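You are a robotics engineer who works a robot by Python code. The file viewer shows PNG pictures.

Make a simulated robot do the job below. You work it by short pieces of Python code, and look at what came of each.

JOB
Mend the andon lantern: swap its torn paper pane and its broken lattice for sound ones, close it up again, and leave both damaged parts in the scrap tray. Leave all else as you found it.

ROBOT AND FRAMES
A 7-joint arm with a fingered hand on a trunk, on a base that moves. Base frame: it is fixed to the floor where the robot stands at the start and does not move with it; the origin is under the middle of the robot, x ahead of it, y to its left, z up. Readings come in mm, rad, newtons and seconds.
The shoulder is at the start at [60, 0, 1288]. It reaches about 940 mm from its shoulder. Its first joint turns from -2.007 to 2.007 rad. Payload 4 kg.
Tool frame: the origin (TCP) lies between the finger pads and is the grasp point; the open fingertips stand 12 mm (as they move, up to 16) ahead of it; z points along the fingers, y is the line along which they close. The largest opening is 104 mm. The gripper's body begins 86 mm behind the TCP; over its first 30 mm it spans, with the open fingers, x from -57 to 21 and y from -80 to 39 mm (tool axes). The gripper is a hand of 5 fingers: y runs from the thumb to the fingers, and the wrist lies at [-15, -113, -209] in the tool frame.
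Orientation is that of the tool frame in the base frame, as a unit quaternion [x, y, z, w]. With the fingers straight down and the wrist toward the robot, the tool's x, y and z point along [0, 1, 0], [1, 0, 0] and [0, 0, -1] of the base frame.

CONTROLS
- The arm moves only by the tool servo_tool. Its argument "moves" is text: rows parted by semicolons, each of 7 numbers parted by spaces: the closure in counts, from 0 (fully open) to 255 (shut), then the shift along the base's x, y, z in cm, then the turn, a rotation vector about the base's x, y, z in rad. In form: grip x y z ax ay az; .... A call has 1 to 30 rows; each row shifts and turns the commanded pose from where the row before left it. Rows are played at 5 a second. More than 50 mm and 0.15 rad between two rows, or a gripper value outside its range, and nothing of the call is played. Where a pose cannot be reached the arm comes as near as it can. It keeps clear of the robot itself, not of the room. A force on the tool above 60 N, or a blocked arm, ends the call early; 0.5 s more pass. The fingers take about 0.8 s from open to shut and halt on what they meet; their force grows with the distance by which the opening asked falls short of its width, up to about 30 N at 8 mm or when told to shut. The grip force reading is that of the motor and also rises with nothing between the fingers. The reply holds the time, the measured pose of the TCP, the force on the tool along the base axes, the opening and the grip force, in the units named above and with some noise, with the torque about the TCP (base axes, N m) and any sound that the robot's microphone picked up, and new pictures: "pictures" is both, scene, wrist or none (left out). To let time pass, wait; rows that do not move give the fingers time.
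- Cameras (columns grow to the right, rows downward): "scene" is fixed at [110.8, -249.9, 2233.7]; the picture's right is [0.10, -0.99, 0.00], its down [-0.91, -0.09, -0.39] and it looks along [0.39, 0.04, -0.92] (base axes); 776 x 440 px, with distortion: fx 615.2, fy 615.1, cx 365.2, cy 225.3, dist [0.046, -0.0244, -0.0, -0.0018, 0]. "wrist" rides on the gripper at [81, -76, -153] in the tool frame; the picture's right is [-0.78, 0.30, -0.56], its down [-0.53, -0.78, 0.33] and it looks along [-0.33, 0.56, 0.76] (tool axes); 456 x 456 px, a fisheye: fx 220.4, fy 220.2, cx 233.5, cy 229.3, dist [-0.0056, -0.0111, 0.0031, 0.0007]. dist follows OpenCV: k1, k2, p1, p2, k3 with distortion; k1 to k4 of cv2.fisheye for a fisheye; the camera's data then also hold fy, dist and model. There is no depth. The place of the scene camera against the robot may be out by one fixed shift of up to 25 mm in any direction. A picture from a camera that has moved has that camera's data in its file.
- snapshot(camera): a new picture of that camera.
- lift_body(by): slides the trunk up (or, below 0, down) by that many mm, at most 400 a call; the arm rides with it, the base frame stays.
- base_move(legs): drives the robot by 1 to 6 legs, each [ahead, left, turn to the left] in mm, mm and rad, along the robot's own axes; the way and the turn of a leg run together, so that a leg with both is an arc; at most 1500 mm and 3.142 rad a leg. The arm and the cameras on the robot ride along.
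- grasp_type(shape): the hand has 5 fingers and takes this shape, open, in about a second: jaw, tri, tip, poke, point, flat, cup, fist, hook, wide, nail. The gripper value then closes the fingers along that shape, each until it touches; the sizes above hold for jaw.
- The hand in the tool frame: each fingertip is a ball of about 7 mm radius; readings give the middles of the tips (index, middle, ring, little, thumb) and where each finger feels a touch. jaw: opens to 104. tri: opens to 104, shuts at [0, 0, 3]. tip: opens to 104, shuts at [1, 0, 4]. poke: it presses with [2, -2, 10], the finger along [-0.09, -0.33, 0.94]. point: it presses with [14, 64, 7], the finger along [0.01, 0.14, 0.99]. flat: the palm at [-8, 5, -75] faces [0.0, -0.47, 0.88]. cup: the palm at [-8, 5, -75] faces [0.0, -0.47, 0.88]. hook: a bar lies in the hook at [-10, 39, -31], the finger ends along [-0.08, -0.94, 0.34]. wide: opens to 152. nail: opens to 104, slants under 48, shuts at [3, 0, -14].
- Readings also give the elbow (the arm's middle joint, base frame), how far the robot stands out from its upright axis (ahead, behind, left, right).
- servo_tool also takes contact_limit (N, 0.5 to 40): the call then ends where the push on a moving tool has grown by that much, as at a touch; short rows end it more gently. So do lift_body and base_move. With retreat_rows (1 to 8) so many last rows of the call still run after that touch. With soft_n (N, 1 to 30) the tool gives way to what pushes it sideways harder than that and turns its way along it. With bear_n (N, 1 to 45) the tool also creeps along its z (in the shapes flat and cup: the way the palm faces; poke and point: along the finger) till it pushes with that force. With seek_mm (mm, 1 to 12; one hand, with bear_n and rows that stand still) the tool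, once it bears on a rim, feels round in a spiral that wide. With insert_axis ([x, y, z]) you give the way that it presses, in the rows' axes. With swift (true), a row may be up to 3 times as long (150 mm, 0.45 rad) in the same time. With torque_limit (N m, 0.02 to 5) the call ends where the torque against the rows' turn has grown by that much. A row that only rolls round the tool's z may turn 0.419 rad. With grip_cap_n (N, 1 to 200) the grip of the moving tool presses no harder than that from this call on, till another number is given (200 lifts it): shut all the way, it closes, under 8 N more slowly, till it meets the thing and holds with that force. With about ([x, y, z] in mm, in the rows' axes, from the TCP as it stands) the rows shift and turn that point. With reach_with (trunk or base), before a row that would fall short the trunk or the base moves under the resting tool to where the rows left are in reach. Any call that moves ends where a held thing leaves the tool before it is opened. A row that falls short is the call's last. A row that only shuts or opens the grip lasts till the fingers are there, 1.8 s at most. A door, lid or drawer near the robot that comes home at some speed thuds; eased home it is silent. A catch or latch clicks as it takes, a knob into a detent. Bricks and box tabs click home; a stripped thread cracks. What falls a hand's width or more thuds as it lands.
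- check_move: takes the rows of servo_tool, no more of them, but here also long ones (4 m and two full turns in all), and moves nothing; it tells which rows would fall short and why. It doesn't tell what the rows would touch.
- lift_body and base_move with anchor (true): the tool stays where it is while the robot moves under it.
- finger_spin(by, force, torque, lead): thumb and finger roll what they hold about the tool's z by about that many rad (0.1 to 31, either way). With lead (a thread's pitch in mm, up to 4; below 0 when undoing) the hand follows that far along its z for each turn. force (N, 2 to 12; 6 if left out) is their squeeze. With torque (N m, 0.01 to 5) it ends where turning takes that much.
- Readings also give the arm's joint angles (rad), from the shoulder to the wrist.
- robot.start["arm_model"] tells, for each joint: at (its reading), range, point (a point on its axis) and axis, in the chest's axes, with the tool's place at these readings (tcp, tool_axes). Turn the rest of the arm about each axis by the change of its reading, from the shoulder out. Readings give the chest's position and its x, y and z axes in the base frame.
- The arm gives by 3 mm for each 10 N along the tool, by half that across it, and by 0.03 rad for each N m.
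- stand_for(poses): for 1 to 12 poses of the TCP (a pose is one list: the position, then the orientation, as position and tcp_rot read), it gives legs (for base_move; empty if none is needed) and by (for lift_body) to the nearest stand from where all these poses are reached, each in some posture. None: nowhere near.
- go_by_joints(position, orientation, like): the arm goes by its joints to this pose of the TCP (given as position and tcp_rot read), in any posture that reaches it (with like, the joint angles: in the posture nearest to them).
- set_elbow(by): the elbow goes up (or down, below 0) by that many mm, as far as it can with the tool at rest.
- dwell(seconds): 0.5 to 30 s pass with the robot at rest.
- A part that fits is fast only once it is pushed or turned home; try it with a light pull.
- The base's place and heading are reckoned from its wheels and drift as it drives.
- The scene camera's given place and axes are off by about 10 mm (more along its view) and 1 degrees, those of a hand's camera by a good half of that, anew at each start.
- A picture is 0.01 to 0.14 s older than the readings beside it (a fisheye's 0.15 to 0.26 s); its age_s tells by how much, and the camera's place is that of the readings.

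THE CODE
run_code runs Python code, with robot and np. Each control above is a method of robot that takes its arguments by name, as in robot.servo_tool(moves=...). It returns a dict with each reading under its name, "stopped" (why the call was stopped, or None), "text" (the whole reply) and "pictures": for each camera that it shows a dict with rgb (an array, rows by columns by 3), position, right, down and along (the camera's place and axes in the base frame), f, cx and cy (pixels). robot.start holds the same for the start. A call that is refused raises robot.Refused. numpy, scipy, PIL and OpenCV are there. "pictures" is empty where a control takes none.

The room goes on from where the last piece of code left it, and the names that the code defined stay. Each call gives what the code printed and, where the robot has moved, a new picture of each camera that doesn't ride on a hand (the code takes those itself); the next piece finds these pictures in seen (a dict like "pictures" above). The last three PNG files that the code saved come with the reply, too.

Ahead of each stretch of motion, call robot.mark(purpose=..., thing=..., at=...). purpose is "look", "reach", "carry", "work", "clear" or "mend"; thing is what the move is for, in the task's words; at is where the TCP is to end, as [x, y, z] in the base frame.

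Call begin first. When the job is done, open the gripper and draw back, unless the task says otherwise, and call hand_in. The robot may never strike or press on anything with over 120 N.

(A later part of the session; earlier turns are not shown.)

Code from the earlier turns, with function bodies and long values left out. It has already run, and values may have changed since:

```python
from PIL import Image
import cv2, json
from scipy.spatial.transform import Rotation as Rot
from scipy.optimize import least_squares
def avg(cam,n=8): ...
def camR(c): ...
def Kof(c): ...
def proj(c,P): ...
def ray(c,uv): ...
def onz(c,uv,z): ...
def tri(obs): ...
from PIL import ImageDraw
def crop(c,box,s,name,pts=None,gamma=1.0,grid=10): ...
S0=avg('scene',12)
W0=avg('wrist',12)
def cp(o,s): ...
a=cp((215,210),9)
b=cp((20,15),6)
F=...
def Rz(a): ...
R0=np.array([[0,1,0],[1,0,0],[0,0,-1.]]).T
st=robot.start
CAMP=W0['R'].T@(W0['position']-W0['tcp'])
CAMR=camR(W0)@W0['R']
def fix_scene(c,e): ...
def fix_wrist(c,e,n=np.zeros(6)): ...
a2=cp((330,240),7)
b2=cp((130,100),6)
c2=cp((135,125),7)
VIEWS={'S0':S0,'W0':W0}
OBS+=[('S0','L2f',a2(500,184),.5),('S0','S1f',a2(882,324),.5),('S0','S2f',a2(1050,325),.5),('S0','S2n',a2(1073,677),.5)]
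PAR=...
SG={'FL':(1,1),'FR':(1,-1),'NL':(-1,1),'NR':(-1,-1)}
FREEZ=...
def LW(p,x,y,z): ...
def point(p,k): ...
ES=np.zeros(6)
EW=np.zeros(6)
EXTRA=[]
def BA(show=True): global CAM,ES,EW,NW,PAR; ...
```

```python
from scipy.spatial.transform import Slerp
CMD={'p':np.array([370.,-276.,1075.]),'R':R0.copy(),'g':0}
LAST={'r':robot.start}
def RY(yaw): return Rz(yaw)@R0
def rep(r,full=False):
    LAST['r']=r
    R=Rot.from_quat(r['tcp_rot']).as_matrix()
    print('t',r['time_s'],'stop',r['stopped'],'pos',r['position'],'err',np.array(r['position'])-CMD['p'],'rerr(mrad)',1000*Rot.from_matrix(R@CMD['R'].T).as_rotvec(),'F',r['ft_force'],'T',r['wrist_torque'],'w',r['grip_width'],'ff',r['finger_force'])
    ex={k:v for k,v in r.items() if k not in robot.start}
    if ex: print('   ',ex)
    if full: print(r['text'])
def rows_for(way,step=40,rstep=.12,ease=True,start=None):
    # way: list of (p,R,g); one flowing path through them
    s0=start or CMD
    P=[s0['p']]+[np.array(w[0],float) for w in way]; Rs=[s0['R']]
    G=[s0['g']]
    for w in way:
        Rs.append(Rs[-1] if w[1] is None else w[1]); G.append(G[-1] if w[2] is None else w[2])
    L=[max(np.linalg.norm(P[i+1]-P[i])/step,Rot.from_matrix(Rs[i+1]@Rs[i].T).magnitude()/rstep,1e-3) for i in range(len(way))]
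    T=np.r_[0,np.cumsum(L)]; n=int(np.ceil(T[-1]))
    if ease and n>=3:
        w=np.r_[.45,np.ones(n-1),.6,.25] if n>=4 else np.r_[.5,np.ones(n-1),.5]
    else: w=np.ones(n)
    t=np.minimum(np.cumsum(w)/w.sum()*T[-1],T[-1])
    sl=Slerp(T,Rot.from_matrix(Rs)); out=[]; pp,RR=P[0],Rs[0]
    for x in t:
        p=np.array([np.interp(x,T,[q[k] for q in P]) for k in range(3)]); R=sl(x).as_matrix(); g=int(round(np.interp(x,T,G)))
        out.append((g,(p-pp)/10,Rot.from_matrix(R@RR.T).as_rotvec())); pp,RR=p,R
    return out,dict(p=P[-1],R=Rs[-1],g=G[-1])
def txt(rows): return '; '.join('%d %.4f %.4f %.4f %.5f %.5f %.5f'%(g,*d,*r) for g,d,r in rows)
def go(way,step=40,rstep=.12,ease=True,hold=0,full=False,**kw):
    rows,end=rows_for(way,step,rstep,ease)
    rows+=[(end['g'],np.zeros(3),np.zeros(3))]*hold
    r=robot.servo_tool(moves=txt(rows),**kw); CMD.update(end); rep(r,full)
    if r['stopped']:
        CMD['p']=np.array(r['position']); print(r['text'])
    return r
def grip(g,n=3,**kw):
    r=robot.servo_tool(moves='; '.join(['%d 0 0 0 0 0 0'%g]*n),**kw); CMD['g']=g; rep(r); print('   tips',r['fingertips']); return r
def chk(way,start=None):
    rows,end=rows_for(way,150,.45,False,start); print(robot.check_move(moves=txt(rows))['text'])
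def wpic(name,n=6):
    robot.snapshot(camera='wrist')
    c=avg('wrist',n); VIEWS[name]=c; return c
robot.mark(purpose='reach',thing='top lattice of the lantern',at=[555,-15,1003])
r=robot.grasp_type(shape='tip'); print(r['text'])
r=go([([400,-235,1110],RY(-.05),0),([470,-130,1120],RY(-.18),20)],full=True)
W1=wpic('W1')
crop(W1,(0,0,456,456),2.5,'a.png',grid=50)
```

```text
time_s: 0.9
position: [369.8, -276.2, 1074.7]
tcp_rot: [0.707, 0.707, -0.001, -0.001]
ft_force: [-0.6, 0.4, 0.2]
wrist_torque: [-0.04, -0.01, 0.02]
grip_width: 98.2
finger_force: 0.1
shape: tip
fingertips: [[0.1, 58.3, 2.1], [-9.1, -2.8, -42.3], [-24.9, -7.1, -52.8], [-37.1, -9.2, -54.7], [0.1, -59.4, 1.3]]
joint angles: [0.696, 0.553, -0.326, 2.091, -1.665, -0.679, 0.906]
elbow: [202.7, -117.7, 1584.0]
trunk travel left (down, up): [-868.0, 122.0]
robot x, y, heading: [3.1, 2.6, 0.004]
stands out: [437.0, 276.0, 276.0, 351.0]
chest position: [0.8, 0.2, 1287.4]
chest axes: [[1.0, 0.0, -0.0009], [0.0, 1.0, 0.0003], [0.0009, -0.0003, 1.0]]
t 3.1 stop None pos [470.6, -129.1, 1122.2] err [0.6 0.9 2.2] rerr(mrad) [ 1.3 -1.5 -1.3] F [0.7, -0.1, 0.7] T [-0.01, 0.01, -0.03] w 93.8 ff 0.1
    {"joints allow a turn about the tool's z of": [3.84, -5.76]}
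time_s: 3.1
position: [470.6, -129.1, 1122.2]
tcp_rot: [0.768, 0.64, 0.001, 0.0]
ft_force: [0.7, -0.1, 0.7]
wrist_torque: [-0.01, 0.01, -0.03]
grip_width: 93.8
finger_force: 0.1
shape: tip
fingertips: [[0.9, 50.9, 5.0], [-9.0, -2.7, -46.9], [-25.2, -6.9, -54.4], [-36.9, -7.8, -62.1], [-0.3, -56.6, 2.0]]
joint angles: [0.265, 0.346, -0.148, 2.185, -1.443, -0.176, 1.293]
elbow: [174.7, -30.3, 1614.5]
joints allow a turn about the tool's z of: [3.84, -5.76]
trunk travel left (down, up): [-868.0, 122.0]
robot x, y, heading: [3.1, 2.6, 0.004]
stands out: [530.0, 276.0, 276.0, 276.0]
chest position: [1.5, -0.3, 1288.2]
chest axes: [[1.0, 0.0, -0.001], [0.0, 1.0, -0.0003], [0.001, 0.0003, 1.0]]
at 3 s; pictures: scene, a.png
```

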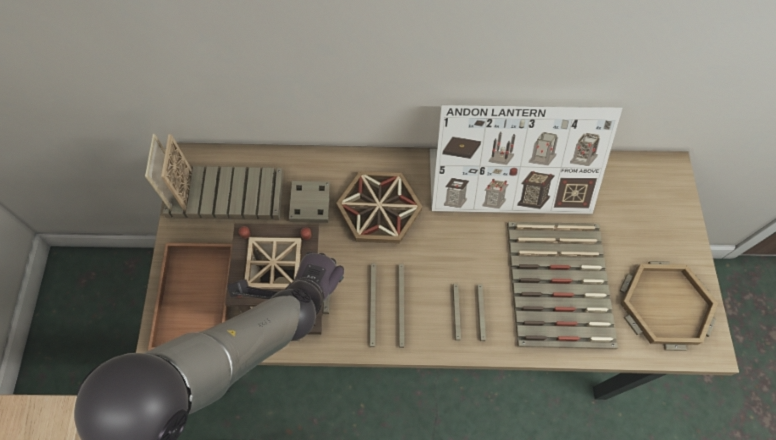

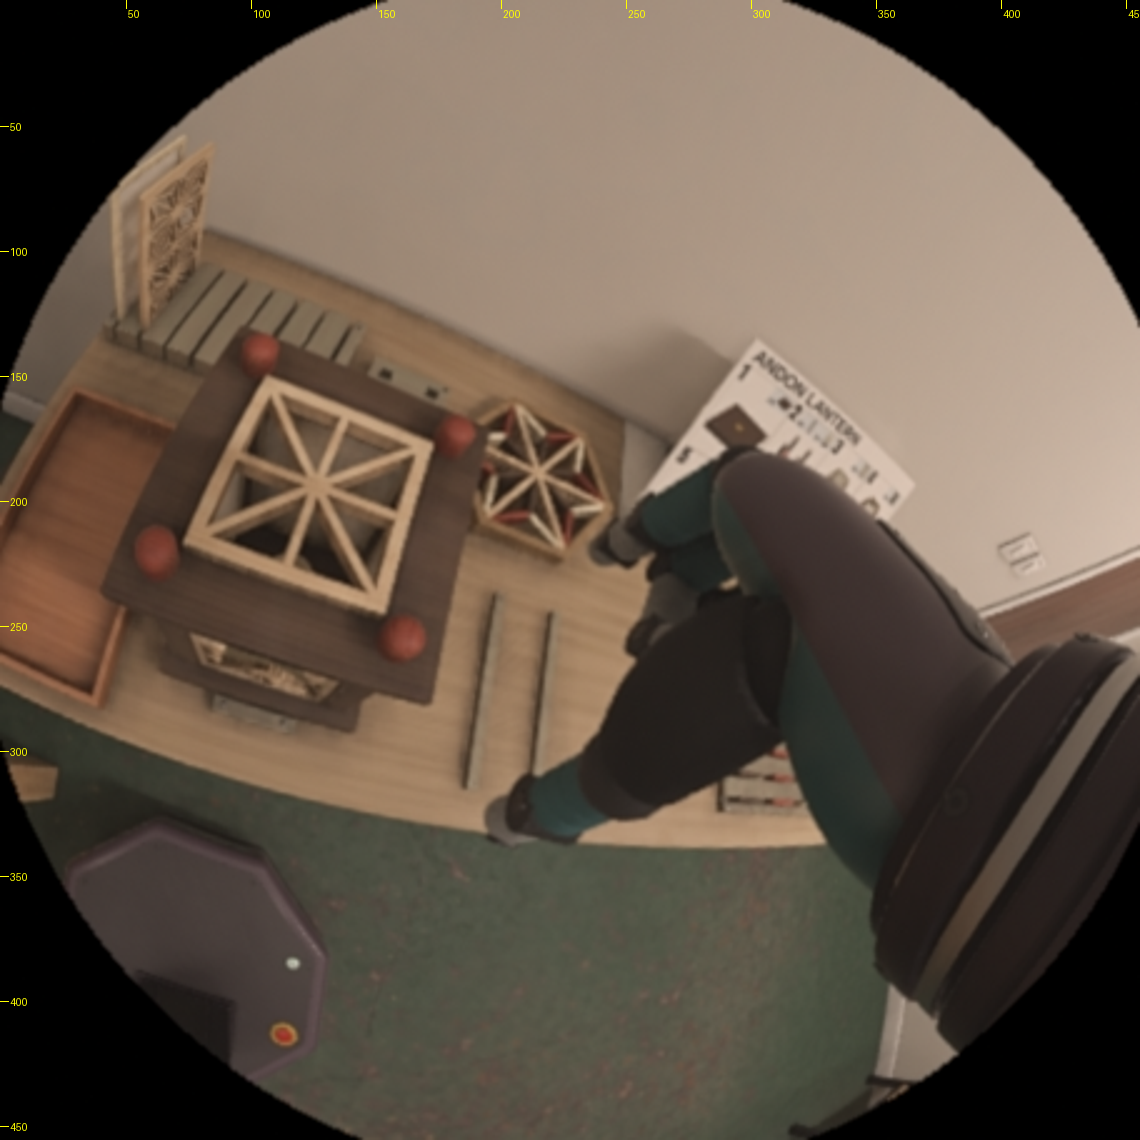

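```python
crop(W1,(30,120,210,300),7,'a.png',gamma=.8)
crop(W1,(30,45,190,170),8,'b.png',gamma=.8)
crop(W1,(0,140,240,330),5.5,'c.png',gamma=.8)
```

```text
at 3 s; pictures: a.png, b.png, c.png
```

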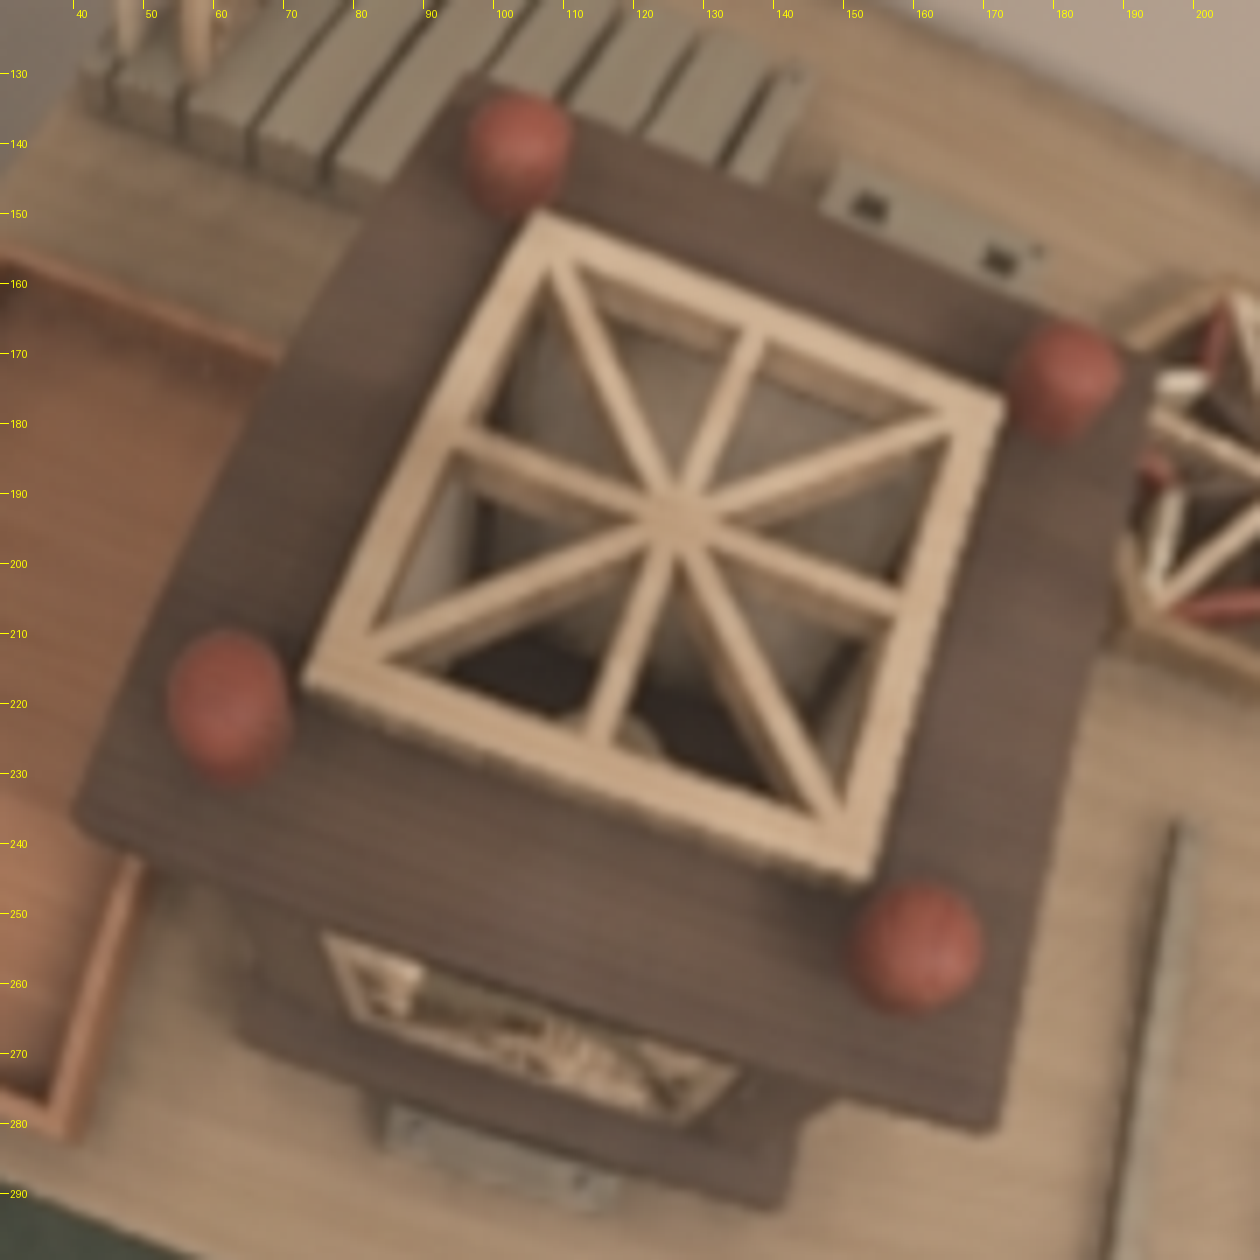

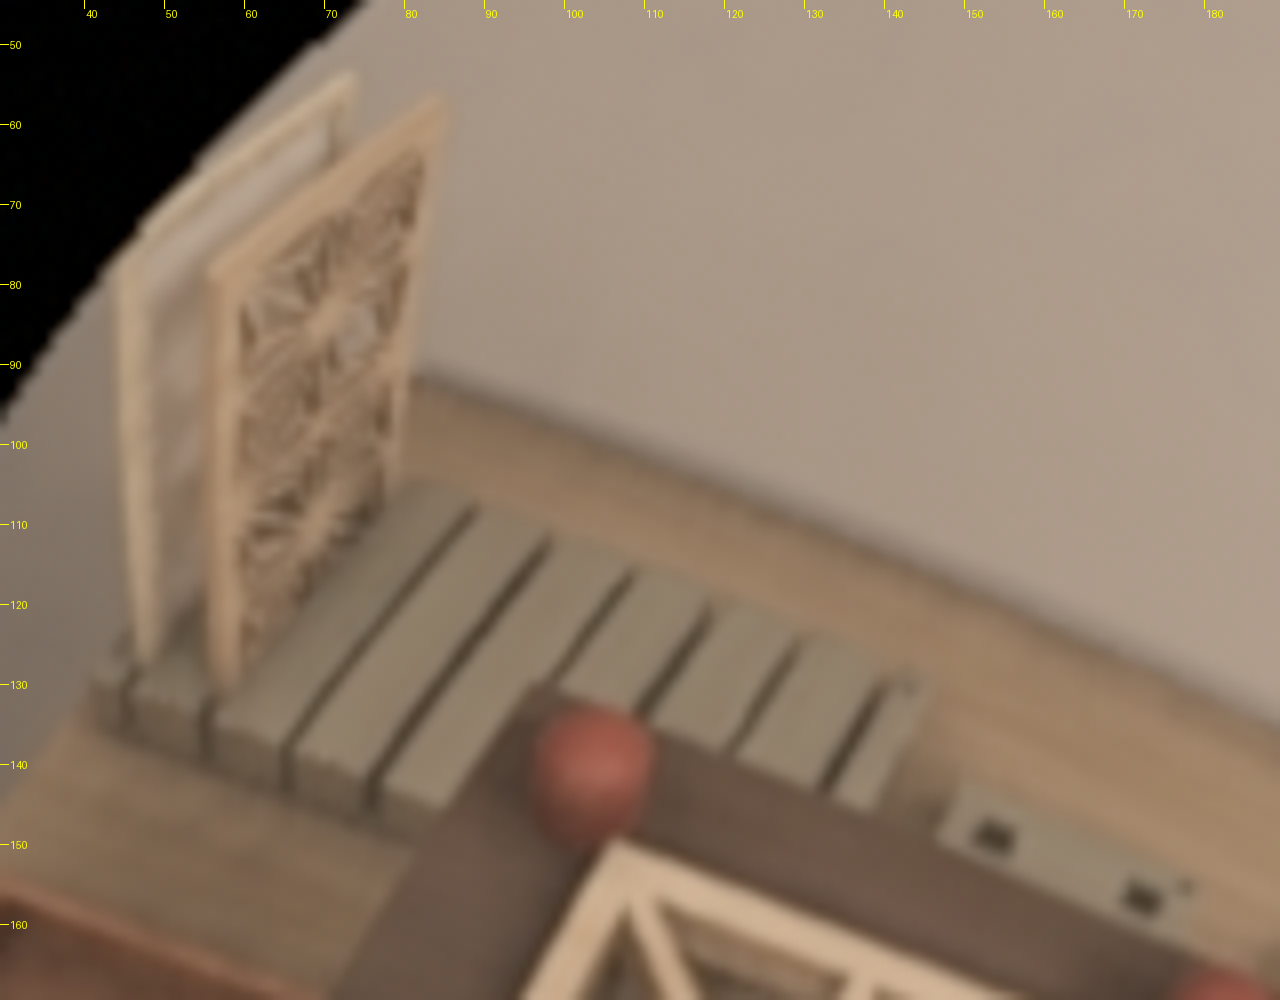

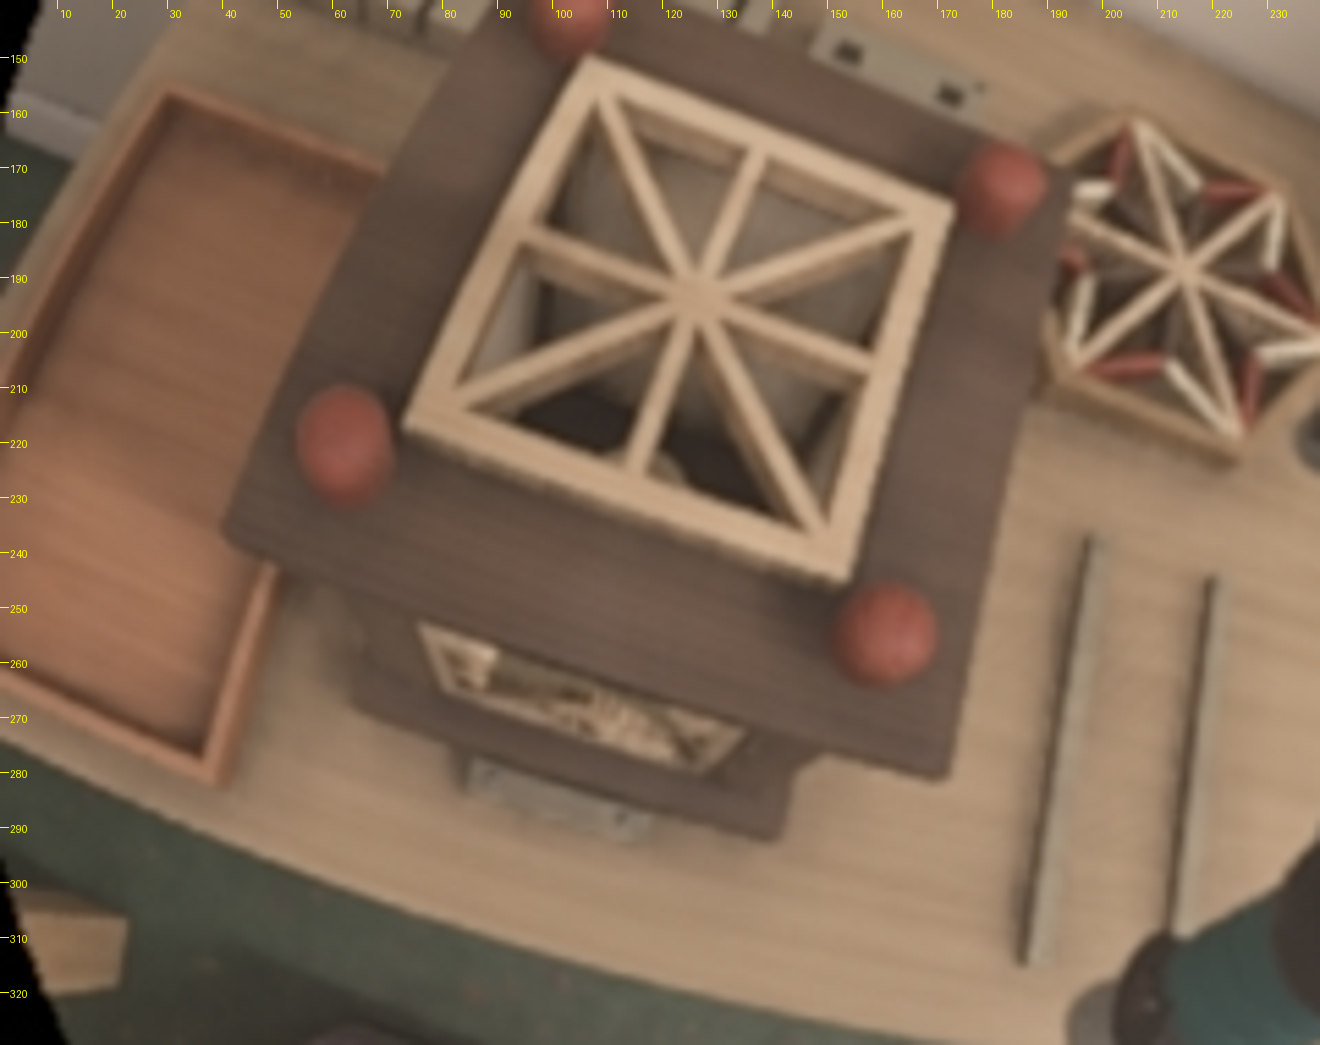

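```python
a3=cp((30,120),7); b3=cp((30,45),8); c3=cp((0,140),5.5)
def add(v,d,s=.5):
    for k,u in d.items(): OBS.append((v,k,np.array(u),s))
def free(k,P=None):
    if P is None: P=tri([(CAM.get(v,VIEWS[v]),uv) for v,kk,uv,s in OBS if kk==k])[0]
    PAR[k+'_x'],PAR[k+'_y'],PAR[k+'_z']=P
add('W1',dict(latFL=a3(537,208),latFR=a3(1006,403),latNR=a3(870,876),latNL=a3(302,680),latC=a3(677,518),topNL=a3(70,810),topNR=a3(1000,1120),topFL=a3(467,70),
 capNL=a3(229,708),capNR=a3(916,949),capFR=a3(1066,381),capFL=a3(519,155),hole2=a3(998,261),screw2=a3(582,1183),screw3=a3(413,1130),latbotR=a3(680,1124),latbotL=a3(357,1018),baseNRb=a3(780,1213),
 hole3=a3(870,207),rscrew=a3(793,76),hscrew=a3(1037,250),hexC=c3(1185,270),trayFL=c3(166,88),trayNR=c3(222,783),
 sl3n=b3(287,752),sl4n=b3(374,782),sl3f=b3(476,506),sl4f=b3(549,540),sLn=b3(216,266),sLf=b3(441,93),sPf=b3(352,72)))
s1=cp((130,120),5)
add('S0',dict(hole3=c2(1149,440),rscrew=c2(1007,322),hscrew=c2(1343,408),sl3n=c2(447,622),sl4n=c2(548,624),sl3f=c2(492,291),sl4f=c2(592,292),sLn=c2(195,360),sLf=c2(243,64),sPf=c2(131,63),trayFL=s1(182,618)))
add('W0',dict(hexC=b2(487,286)))
OBS[:]=[o for o in OBS if o[1]!='trayNR']
for k in ['hole3','rscrew','hscrew','hexC','trayFL','sl3n','sl4n','sl3f','sl4f','sLn','sLf','sPf']: free(k)
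BA()
```

```text
cost 41.1 ES [1.4 3.  1.8] [-0.3 -0.9 -0.7] EW [-1.9 -1.2  0.1] [ 0.1 -0.5  0.3] sd [3.8 3.8 3.9] [0.2 0.2 0.3]
{'cx': (557.2, 3.7), 'cy': (-18.5, 3.9), 'yaw': (0.0711, 0.005), 'hl': (56.4, 0.4), 'zl': (1006.7, 4.4), 'ht': (92.6, 0.6), 'zt': (997.6, 4.4), 'hc': (66.9, 0.4), 'zc': (1008.8, 4.4), 'hb': (93.2, 0.9), 'zb0': (763.5, 6.4), 'zb1': (785.5, 5.6), 'hp': (53.8, 0.6), 'xp': (75.9, 0.9), 'zscr': (768.9, 6.2), 'zbar': (765.9, 7.1), 'zh': (781.1, 6.5), 'screw1x': (593.4, 4.2), 'screw1y': (-117.8, 3.9), 'screw2x': (458.3, 4.0), 'screw2y': (-55.9, 4.1), 'screw3x': (453.8, 4.2), 'screw3y': (3.7, 4.3), 'L1nx': (459.6, 4.1), 'L1ny': (-243.2, 3.8), 'L1fx': (657.7, 4.6), 'L1fy': (-228.8, 3.7), 'S1nx': (494.2, 4.2), 'S1ny': (-447.3, 4.2), 'L2fx': (662.6, 4.5), 'L2fy': (-299.5, 3.9), 'S1fx': (622.0, 4.5), 'S1fy': (-439.2, 4.1), 'S2fx': (627.1, 4.6), 'S2fy': (-499.2, 4.3), 'S2nx': (500.0, 4.3), 'S2ny': (-508.6, 4.4), 'hole1x': (787.3, 4.9), 'hole1y': (-78.5, 4.0), 'hole2x': (858.2, 5.2), 'hole2y': (-73.5, 4.1), 'hole3_x': (854.5, 6.2), 'hole3_y': (-13.2, 4.4), 'hole3_z': (779.3, 8.4), 'rscrew_x': (896.1, 6.6), 'rscrew_y': (46.3, 4.7), 'rscrew_z': (786.6, 8.3), 'hscrew_x': (872.7, 5.9), 'hscrew_y': (-85.8, 4.2), 'hscrew_z': (783.3, 7.9), 'hexC_x': (819.8, 6.9), 'hexC_y': (-229.6, 4.1), 'hexC_z': (786.8, 7.8), 'trayFL_x': (668.1, 6.3), 'trayFL_y': (303.7, 6.7), 'trayFL_z': (769.0, 9.9), 'sl3n_x': (754.7, 6.7), 'sl3n_y': (234.8, 6.1), 'sl3n_z': (779.5, 9.7), 'sl4n_x': (755.8, 6.7), 'sl4n_y': (196.3, 5.8), 'sl4n_z': (783.0, 9.9), 'sl3f_x': (894.1, 7.1), 'sl3f_y': (245.6, 6.0), 'sl3f_z': (780.3, 8.6), 'sl4f_x': (901.6, 7.2), 'sl4f_y': (211.0, 5.9), 'sl4f_z': (772.0, 8.8), 'sLn_x': (759.9, 5.4), 'sLn_y': (275.2, 5.5), 'sLn_z': (964.6, 5.7), 'sLf_x': (874.7, 5.9), 'sLf_y':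 (283.7, 5.6), 'sLf_z': (965.2, 5.8), 'sPf_x': (872.5, 6.0), 'sPf_y': (322.2, 5.9), 'sPf_z': (963.3, 5.8)}
S0 topNR [-0.8 -0.8]
W0 topNR [ 1.4 -0.1]
W0 screw2 [-1.6 -1.6]
W0 screw3 [1.3 0.3]
at 3 s; pictures: none, as the robot has not moved
```

```python
r=go([([545,-35,1095],RY(-.30),80),([557,-18.5,1050],RY(-.322),100)],hold=1)
print(r['fingertips'])
W2=wpic('W2')
crop(W2,(0,0,456,456),2.5,'a.png',grid=50)
c=fix_wrist(W2,EW)
crop(W2,(100,130,330,370),5.5,'b.png',gamma=.8,pts=proj(c,[point(PAR,k) for k in ['latFL','latFR','latNL','latNR','latC','capNL','capNR','capFL','capFR','topNL','topFL','topNR']]))
```

```text
t 6.0 stop None pos [555.9, -17.3, 1051.9] err [-1.1  1.2  1.9] rerr(mrad) [-2.3  3.2  3.8] F [0.0, 0.5, -0.6] T [-0.02, -0.01, -0.02] w 64.3 ff 0.1
    {"joints allow a turn about the tool's z of": [3.142, -6.283]}
[[0.4, 39.1, 4.3], [-9.2, -4.6, -47.0], [-25.2, -6.9, -54.4], [-36.1, -7.9, -62.1], [0.0, -40.2, 3.2]]
at 6 s; pictures: scene, a.png, b.png
```

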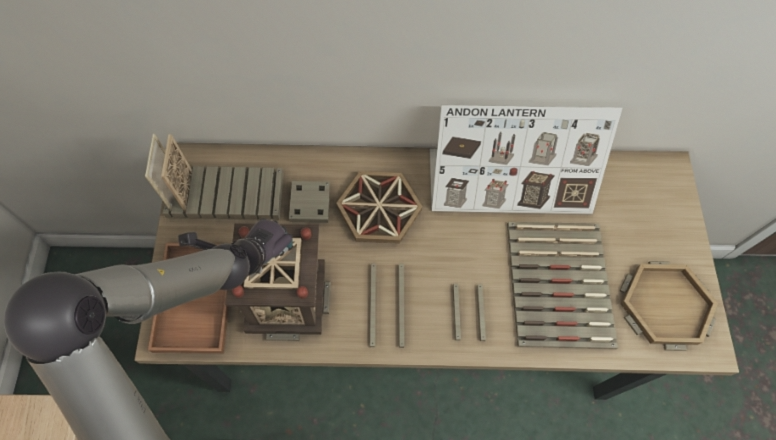

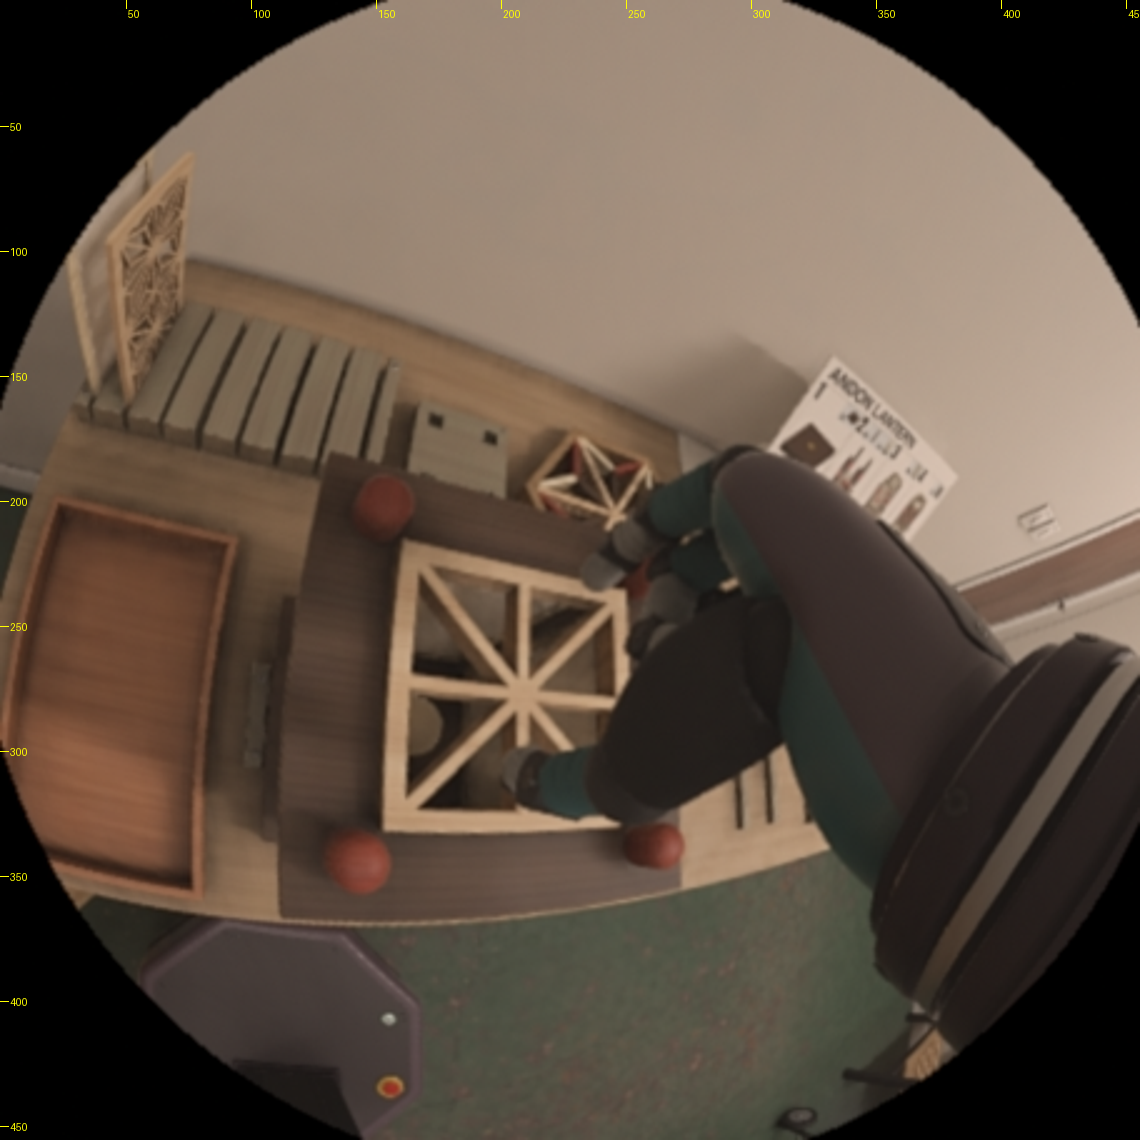

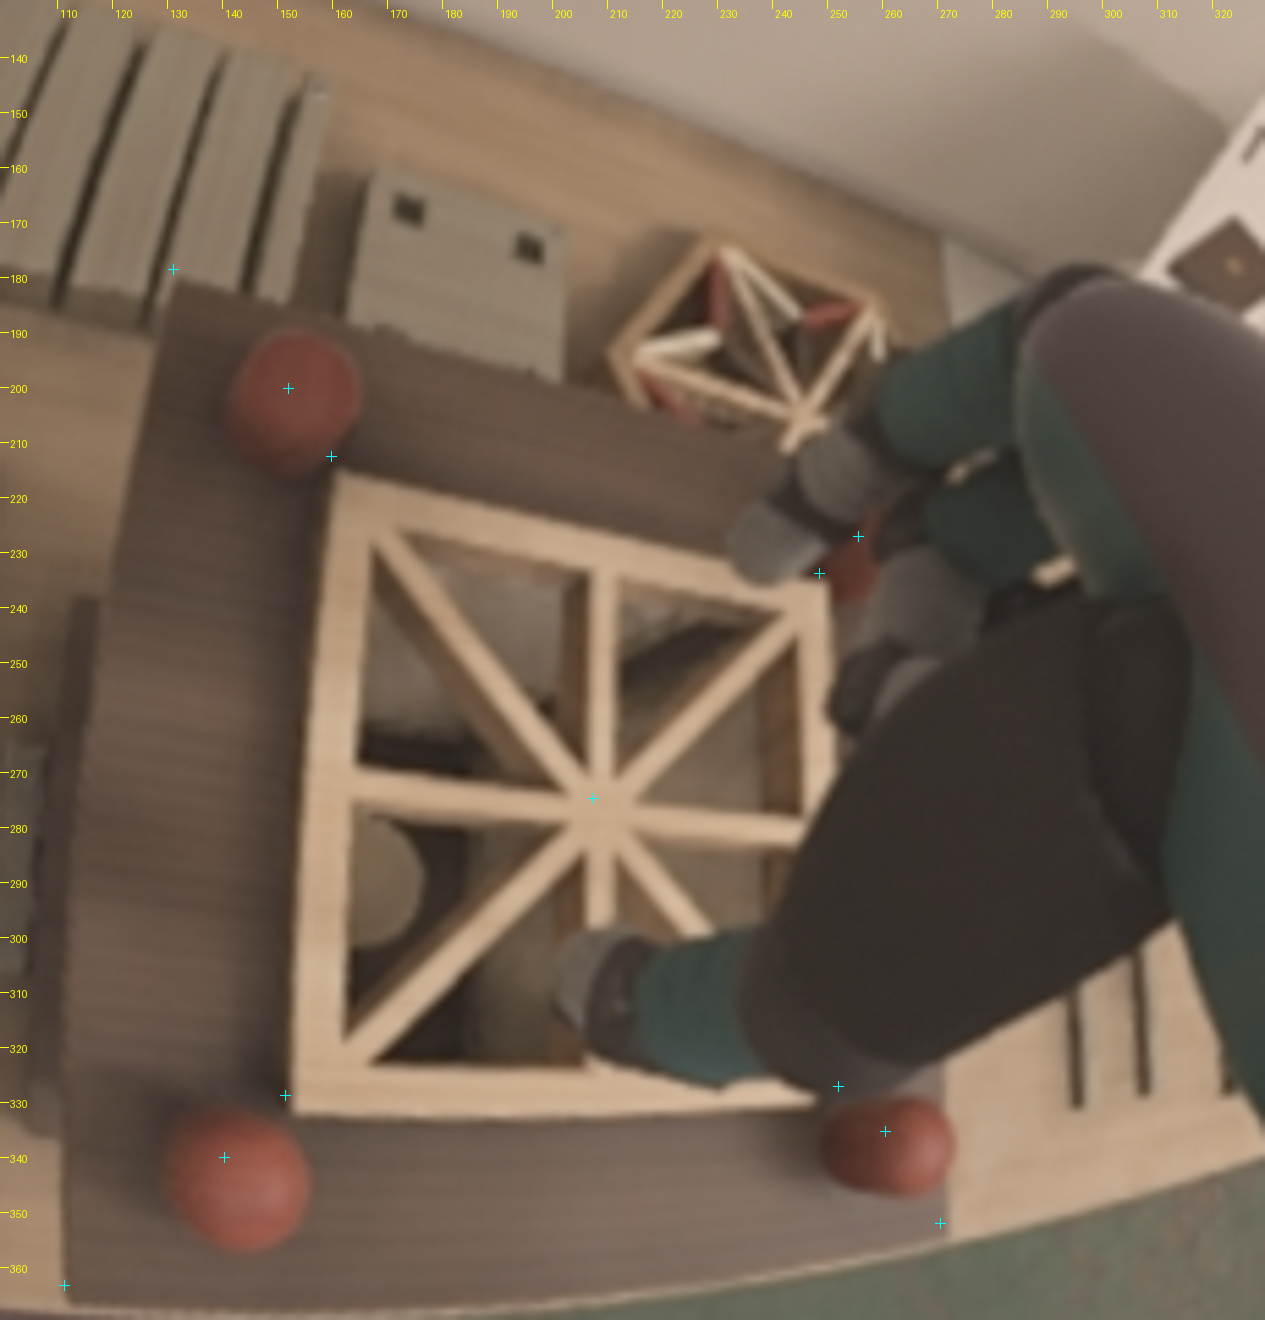

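```python
a4=cp((100,130),5.5)
add('W2',dict(latFL=a4(336,471),latFR=a4(826,584),latNL=a4(293,1113),latC=a4(602,812),topFL=a4(174,278),topNL=a4(67,1303),topNR=a4(948,1237),
 capNL=a4(238,1181),capNR=a4(889,1146),capFL=a4(294,402),hole3=a4(408,210),hole2=a4(529,248),hexC=a4(803,418)))
BA()
def toolpt(c,e,P):  # project tool-frame points into the wrist camera
    q=dict(c); q['position']=CAMP+e[:3]; M=CAMR@Rot.from_rotvec(e[3:6]).as_matrix().T; q['right'],q['down'],q['along']=M
    return proj(q,P)
def ball(P,rad=7):
    P=np.array(P,float); d=P-CAMP; d/=np.linalg.norm(d); u=np.cross(d,[0,0,1]);u/=np.linalg.norm(u);v=np.cross(d,u)
    return [P]+[P+rad*(np.cos(t)*u+np.sin(t)*v) for t in np.linspace(0,2*np.pi,13)[:-1]]
ft=np.mean([robot.snapshot(camera='wrist').get('fingertips',r['fingertips']) for i in range(4)],0); print(ft)
crop(W2,(190,200,270,335),10,'a.png',gamma=.7,pts=toolpt(W2,EW,ball(ft[0])+ball(ft[4])))
crop(W2,(0,50,170,370),4,'b.png',gamma=.8)
print(robot.snapshot(camera='wrist')['text'])
```

```text
cost 51.3 ES [ 2.4  3.3 -5.7] [-0.3 -0.9 -0.5] EW [-1.  -0.9 -0.5] [ 0.1 -0.5  0.1] sd [3.6 3.7 3.9] [0.1 0.1 0.2]
{'cx': (555.1, 3.4), 'cy': (-17.7, 3.4), 'yaw': (0.0748, 0.004), 'hl': (55.8, 0.3), 'zl': (1010.0, 4.1), 'ht': (91.9, 0.4), 'zt': (1000.7, 4.1), 'hc': (66.2, 0.3), 'zc': (1012.0, 4.1), 'hb': (92.3, 0.7), 'zb0': (769.1, 5.7), 'zb1': (791.0, 4.8), 'hp': (53.3, 0.6), 'xp': (75.2, 0.8), 'zscr': (774.2, 5.5), 'zbar': (770.0, 6.7), 'zh': (785.4, 5.4), 'screw1x': (591.5, 3.8), 'screw1y': (-115.9, 3.4), 'screw2x': (457.3, 3.7), 'screw2y': (-55.1, 3.8), 'screw3x': (452.7, 3.8), 'screw3y': (3.9, 3.9), 'L1nx': (459.6, 3.8), 'L1ny': (-240.7, 3.5), 'L1fx': (656.3, 4.1), 'L1fy': (-225.7, 3.2), 'S1nx': (494.6, 3.7), 'S1ny': (-443.2, 3.7), 'L2fx': (661.3, 3.9), 'L2fy':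 (-295.9, 3.3), 'S1fx': (621.5, 3.9), 'S1fy': (-434.7, 3.4), 'S2fx': (626.8, 3.9), 'S2fy': (-494.1, 3.6), 'S2nx': (500.7, 3.8), 'S2ny': (-503.9, 3.8), 'hole1x': (784.4, 3.9), 'hole1y': (-76.0, 3.3), 'hole2x': (854.9, 3.9), 'hole2y': (-70.6, 3.2), 'hole3_x': (851.4, 4.5), 'hole3_y': (-10.8, 3.3), 'hole3_z': (783.0, 6.3), 'rscrew_x': (892.8, 5.8), 'rscrew_y': (48.5, 3.7), 'rscrew_z': (789.0, 7.8), 'hscrew_x': (869.6, 5.2), 'hscrew_y': (-83.0, 3.2), 'hscrew_z': (786.4, 7.4), 'hexC_x': (819.3, 4.1), 'hexC_y': (-226.2, 3.2), 'hexC_z': (788.9, 5.6), 'trayFL_x': (665.2, 5.8), 'trayFL_y': (303.7, 6.1), 'trayFL_z': (771.1, 9.7), 'sl3n_x': (751.9, 6.2), 'sl3n_y': (235.7, 5.3), 'sl3n_z': (781.1, 9.4), 'sl4n_x': (753.2, 6.3), 'sl4n_y': (197.4, 5.1), 'sl4n_z': (784.6, 9.6), 'sl3f_x': (890.6, 6.4), 'sl3f_y': (247.0, 5.0), 'sl3f_z': (782.0, 8.1), 'sl4f_x': (898.1, 6.5), 'sl4f_y': (212.6, 4.8), 'sl4f_z': (773.7, 8.4), 'sLn_x': (756.1, 4.8), 'sLn_y': (275.3, 4.7), 'sLn_z': (966.5, 5.5), 'sLf_x': (870.3, 5.2), 'sLf_y': (284.3, 4.6), 'sLf_z': (966.8, 5.5), 'sPf_x': (868.1, 5.2), 'sPf_y': (322.6, 4.8), 'sPf_z': (964.9, 5.5)}
S0 topNR [-0.8 -0.8]
W0 topNR [ 1.4 -0.2]
W0 screw2 [-1.6 -1.6]
W0 screw3 [1.3 0.3]
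W1 topNR [-0.1  1.4]
W2 capNL [-1. -1.]
[[  0.4  39.1   4.3]
 [ -9.2  -4.6 -47. ]
 [-25.2  -6.9 -54.4]
 [-36.1  -7.9 -62.1]
 [  0.  -40.2   3.2]]
taken
at 6 s; pictures: a.png, b.png
```

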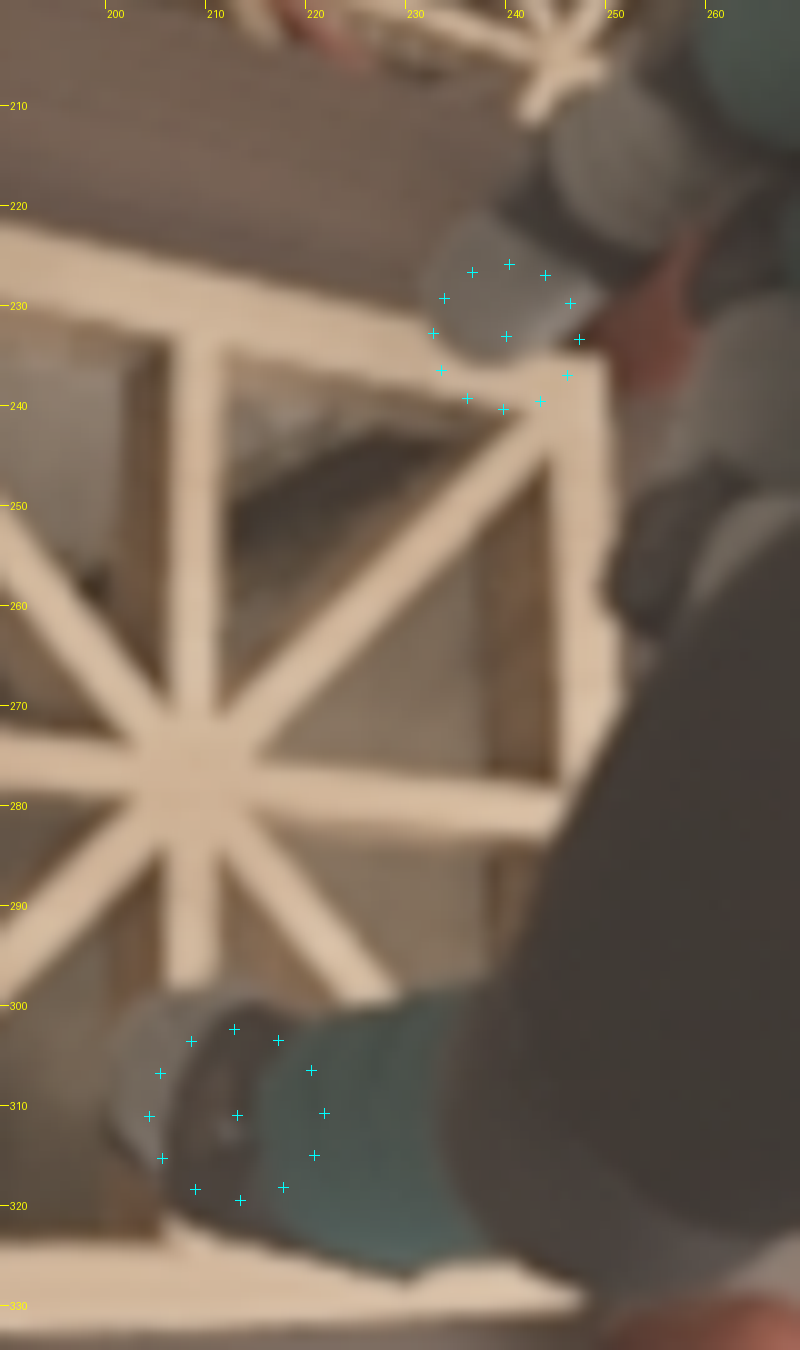

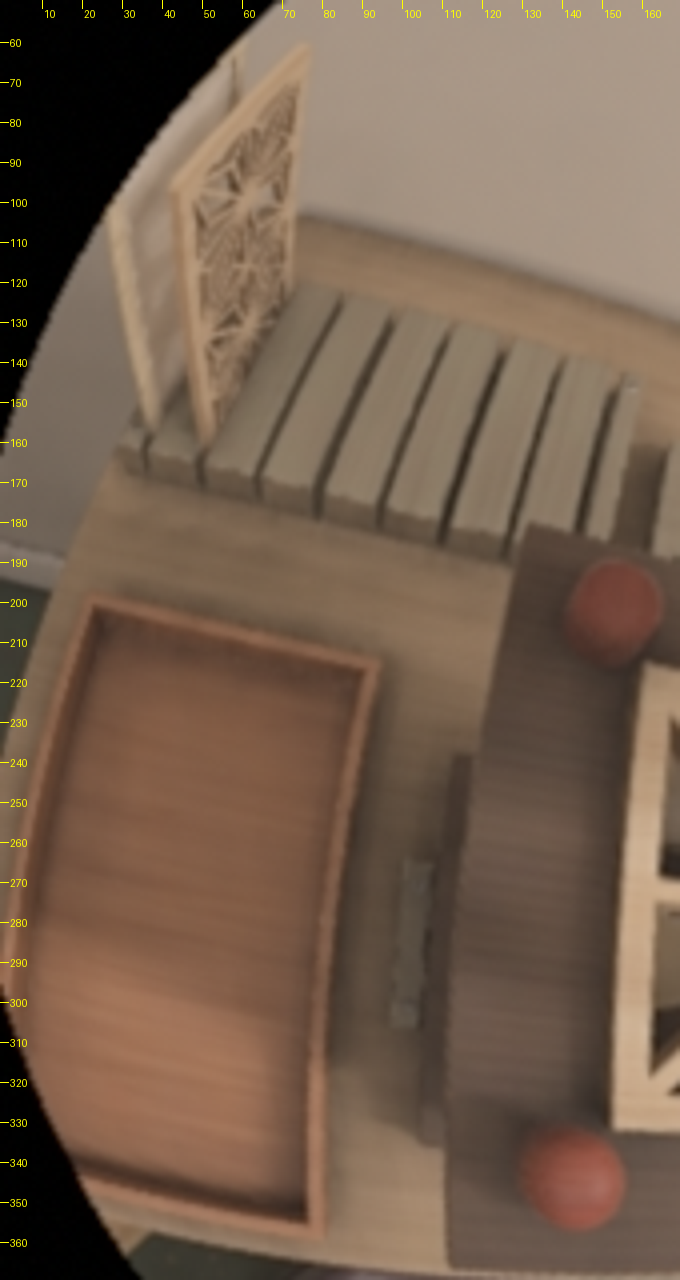

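```python
FT0=ft.copy()
EXTRA[:]=[lambda p,e: ((toolpt(W2,e,[FT0[0],FT0[4]])-np.array([[238.6,228.7],[209.0,306.8]]))/1.0).ravel()]
b4=cp((0,50),4)
add('W2',dict(trayFL=b4(88,594),sl3n=b4(260,479),sl4n=b4(321,491),sl3f=b4(343,298),sl4f=b4(393,318),sLn=b4(175,186),sLf=b4(303,45)),.7)
BA()
```

```text
cost 57.4 ES [ 0.5 -1.6 -7.2] [-0.3 -0.9 -0.3] EW [-6.  -2.8  0.8] [ 0.1 -0.5 -0.2] sd [1.3 1.2 2.2] [0.1 0.1 0.2]
{'cx': (552.2, 1.0), 'cy': (-21.6, 1.4), 'yaw': (0.0791, 0.003), 'hl': (55.8, 0.2), 'zl': (1008.7, 2.2), 'ht': (91.9, 0.3), 'zt': (999.5, 2.2), 'hc': (66.2, 0.3), 'zc': (1010.7, 2.2), 'hb': (92.3, 0.7), 'zb0': (767.9, 4.0), 'zb1': (789.6, 2.9), 'hp': (53.3, 0.5), 'xp': (75.2, 0.7), 'zscr': (772.9, 3.9), 'zbar': (768.6, 5.4), 'zh': (783.6, 3.7), 'screw1x': (589.0, 2.3), 'screw1y': (-119.7, 1.8), 'screw2x': (454.6, 1.5), 'screw2y': (-59.4, 1.8), 'screw3x': (449.7, 1.6), 'screw3y': (-0.5, 1.9), 'L1nx': (457.7, 2.1), 'L1ny': (-245.0, 1.8), 'L1fx': (654.3, 3.0), 'L1fy': (-229.2, 1.8), 'S1nx': (493.5, 2.5), 'S1ny': (-447.4, 2.5), 'L2fx': (659.6, 2.9), 'L2fy': (-299.4, 2.1), 'S1fx': (620.3, 2.9), 'S1fy': (-438.4, 2.5), 'S2fx': (625.9, 3.1), 'S2fy': (-497.9, 2.7), 'S2nx': (499.8, 2.7), 'S2ny': (-508.1, 2.7), 'hole1x': (781.9, 2.7), 'hole1y': (-79.0, 1.9), 'hole2x': (852.5, 2.8), 'hole2y': (-73.4, 1.8), 'hole3_x': (848.9, 3.5), 'hole3_y': (-13.6, 1.9), 'hole3_z': (781.0, 4.8), 'rscrew_x': (889.8, 5.0), 'rscrew_y': (45.9, 2.4), 'rscrew_z': (787.4, 6.7), 'hscrew_x': (867.1, 4.4), 'hscrew_y': (-85.7, 2.0), 'hscrew_z': (784.7, 6.2), 'hexC_x': (817.4, 3.3), 'hexC_y': (-229.1, 2.2), 'hexC_z': (787.3, 3.9), 'trayFL_x': (660.9, 3.9), 'trayFL_y': (300.4, 4.7), 'trayFL_z': (770.7, 8.5), 'sl3n_x': (747.3, 4.8), 'sl3n_y': (231.2, 3.9), 'sl3n_z': (781.6, 8.3), 'sl4n_x': (748.1, 4.9),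 'sl4n_y': (192.5, 3.5), 'sl4n_z': (786.8, 8.4), 'sl3f_x': (886.5, 5.1), 'sl3f_y': (244.1, 3.4), 'sl3f_z': (780.6, 6.5), 'sl4f_x': (895.3, 5.3), 'sl4f_y': (210.3, 3.3), 'sl4f_z': (769.9, 7.0), 'sLn_x': (752.1, 3.1), 'sLn_y': (272.2, 2.9), 'sLn_z': (964.7, 3.8), 'sLf_x': (866.5, 3.5), 'sLf_y': (282.0, 2.9), 'sLf_z': (964.8, 3.6), 'sPf_x': (863.7, 3.8), 'sPf_y': (319.8, 3.3), 'sPf_z': (963.6, 4.1)}
S0 topNR [-0.7 -0.8]
W0 topNR [ 1.4 -0.1]
W0 screw2 [-1.6 -1.6]
W0 screw3 [1.3 0.3]
W1 topNR [-0.1  1.4]
W2 capNL [-1. -1.]
at 6 s; pictures: none, as the robot has not moved
```

```python
LY=0.078
r=go([([552.7,-22.2,1026],RY(LY-np.pi/8),106)],step=15,ease=False)
r=go([([552.7,-22.2,1006.5],None,106)],step=6,ease=False,contact_limit=4,hold=1)
print(r['fingertips'])
w=avg('wrist',4); crop(w,(130,170,300,350),6,'a.png',gamma=.8)
```

```text
t 7.0 stop None pos [551.8, -21.7, 1029.7] err [-0.9  0.5  3.7] rerr(mrad) [-2.4  3.2 -3.5] F [0.3, -0.3, 0.8] T [0.03, 0.01, 0.02] w 60.6 ff 0.0
    {"joints allow a turn about the tool's z of": [3.142, -6.109]}
t 8.3 stop None pos [553.0, -22.4, 1008.3] err [ 0.3 -0.2  1.8] rerr(mrad) [-2.4  3.2 -3.5] F [-0.3, 0.3, -0.2] T [0.0, -0.01, -0.02] w 60.7 ff 0.0
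    {"joints allow a turn about the tool's z of": [3.142, -6.109]}
[[0.6, 37.1, 4.1], [-9.2, -4.6, -47.0], [-25.2, -6.9, -54.4], [-36.1, -7.9, -62.1], [0.1, -38.2, 2.7]]
at 8 s; pictures: scene, a.png
```

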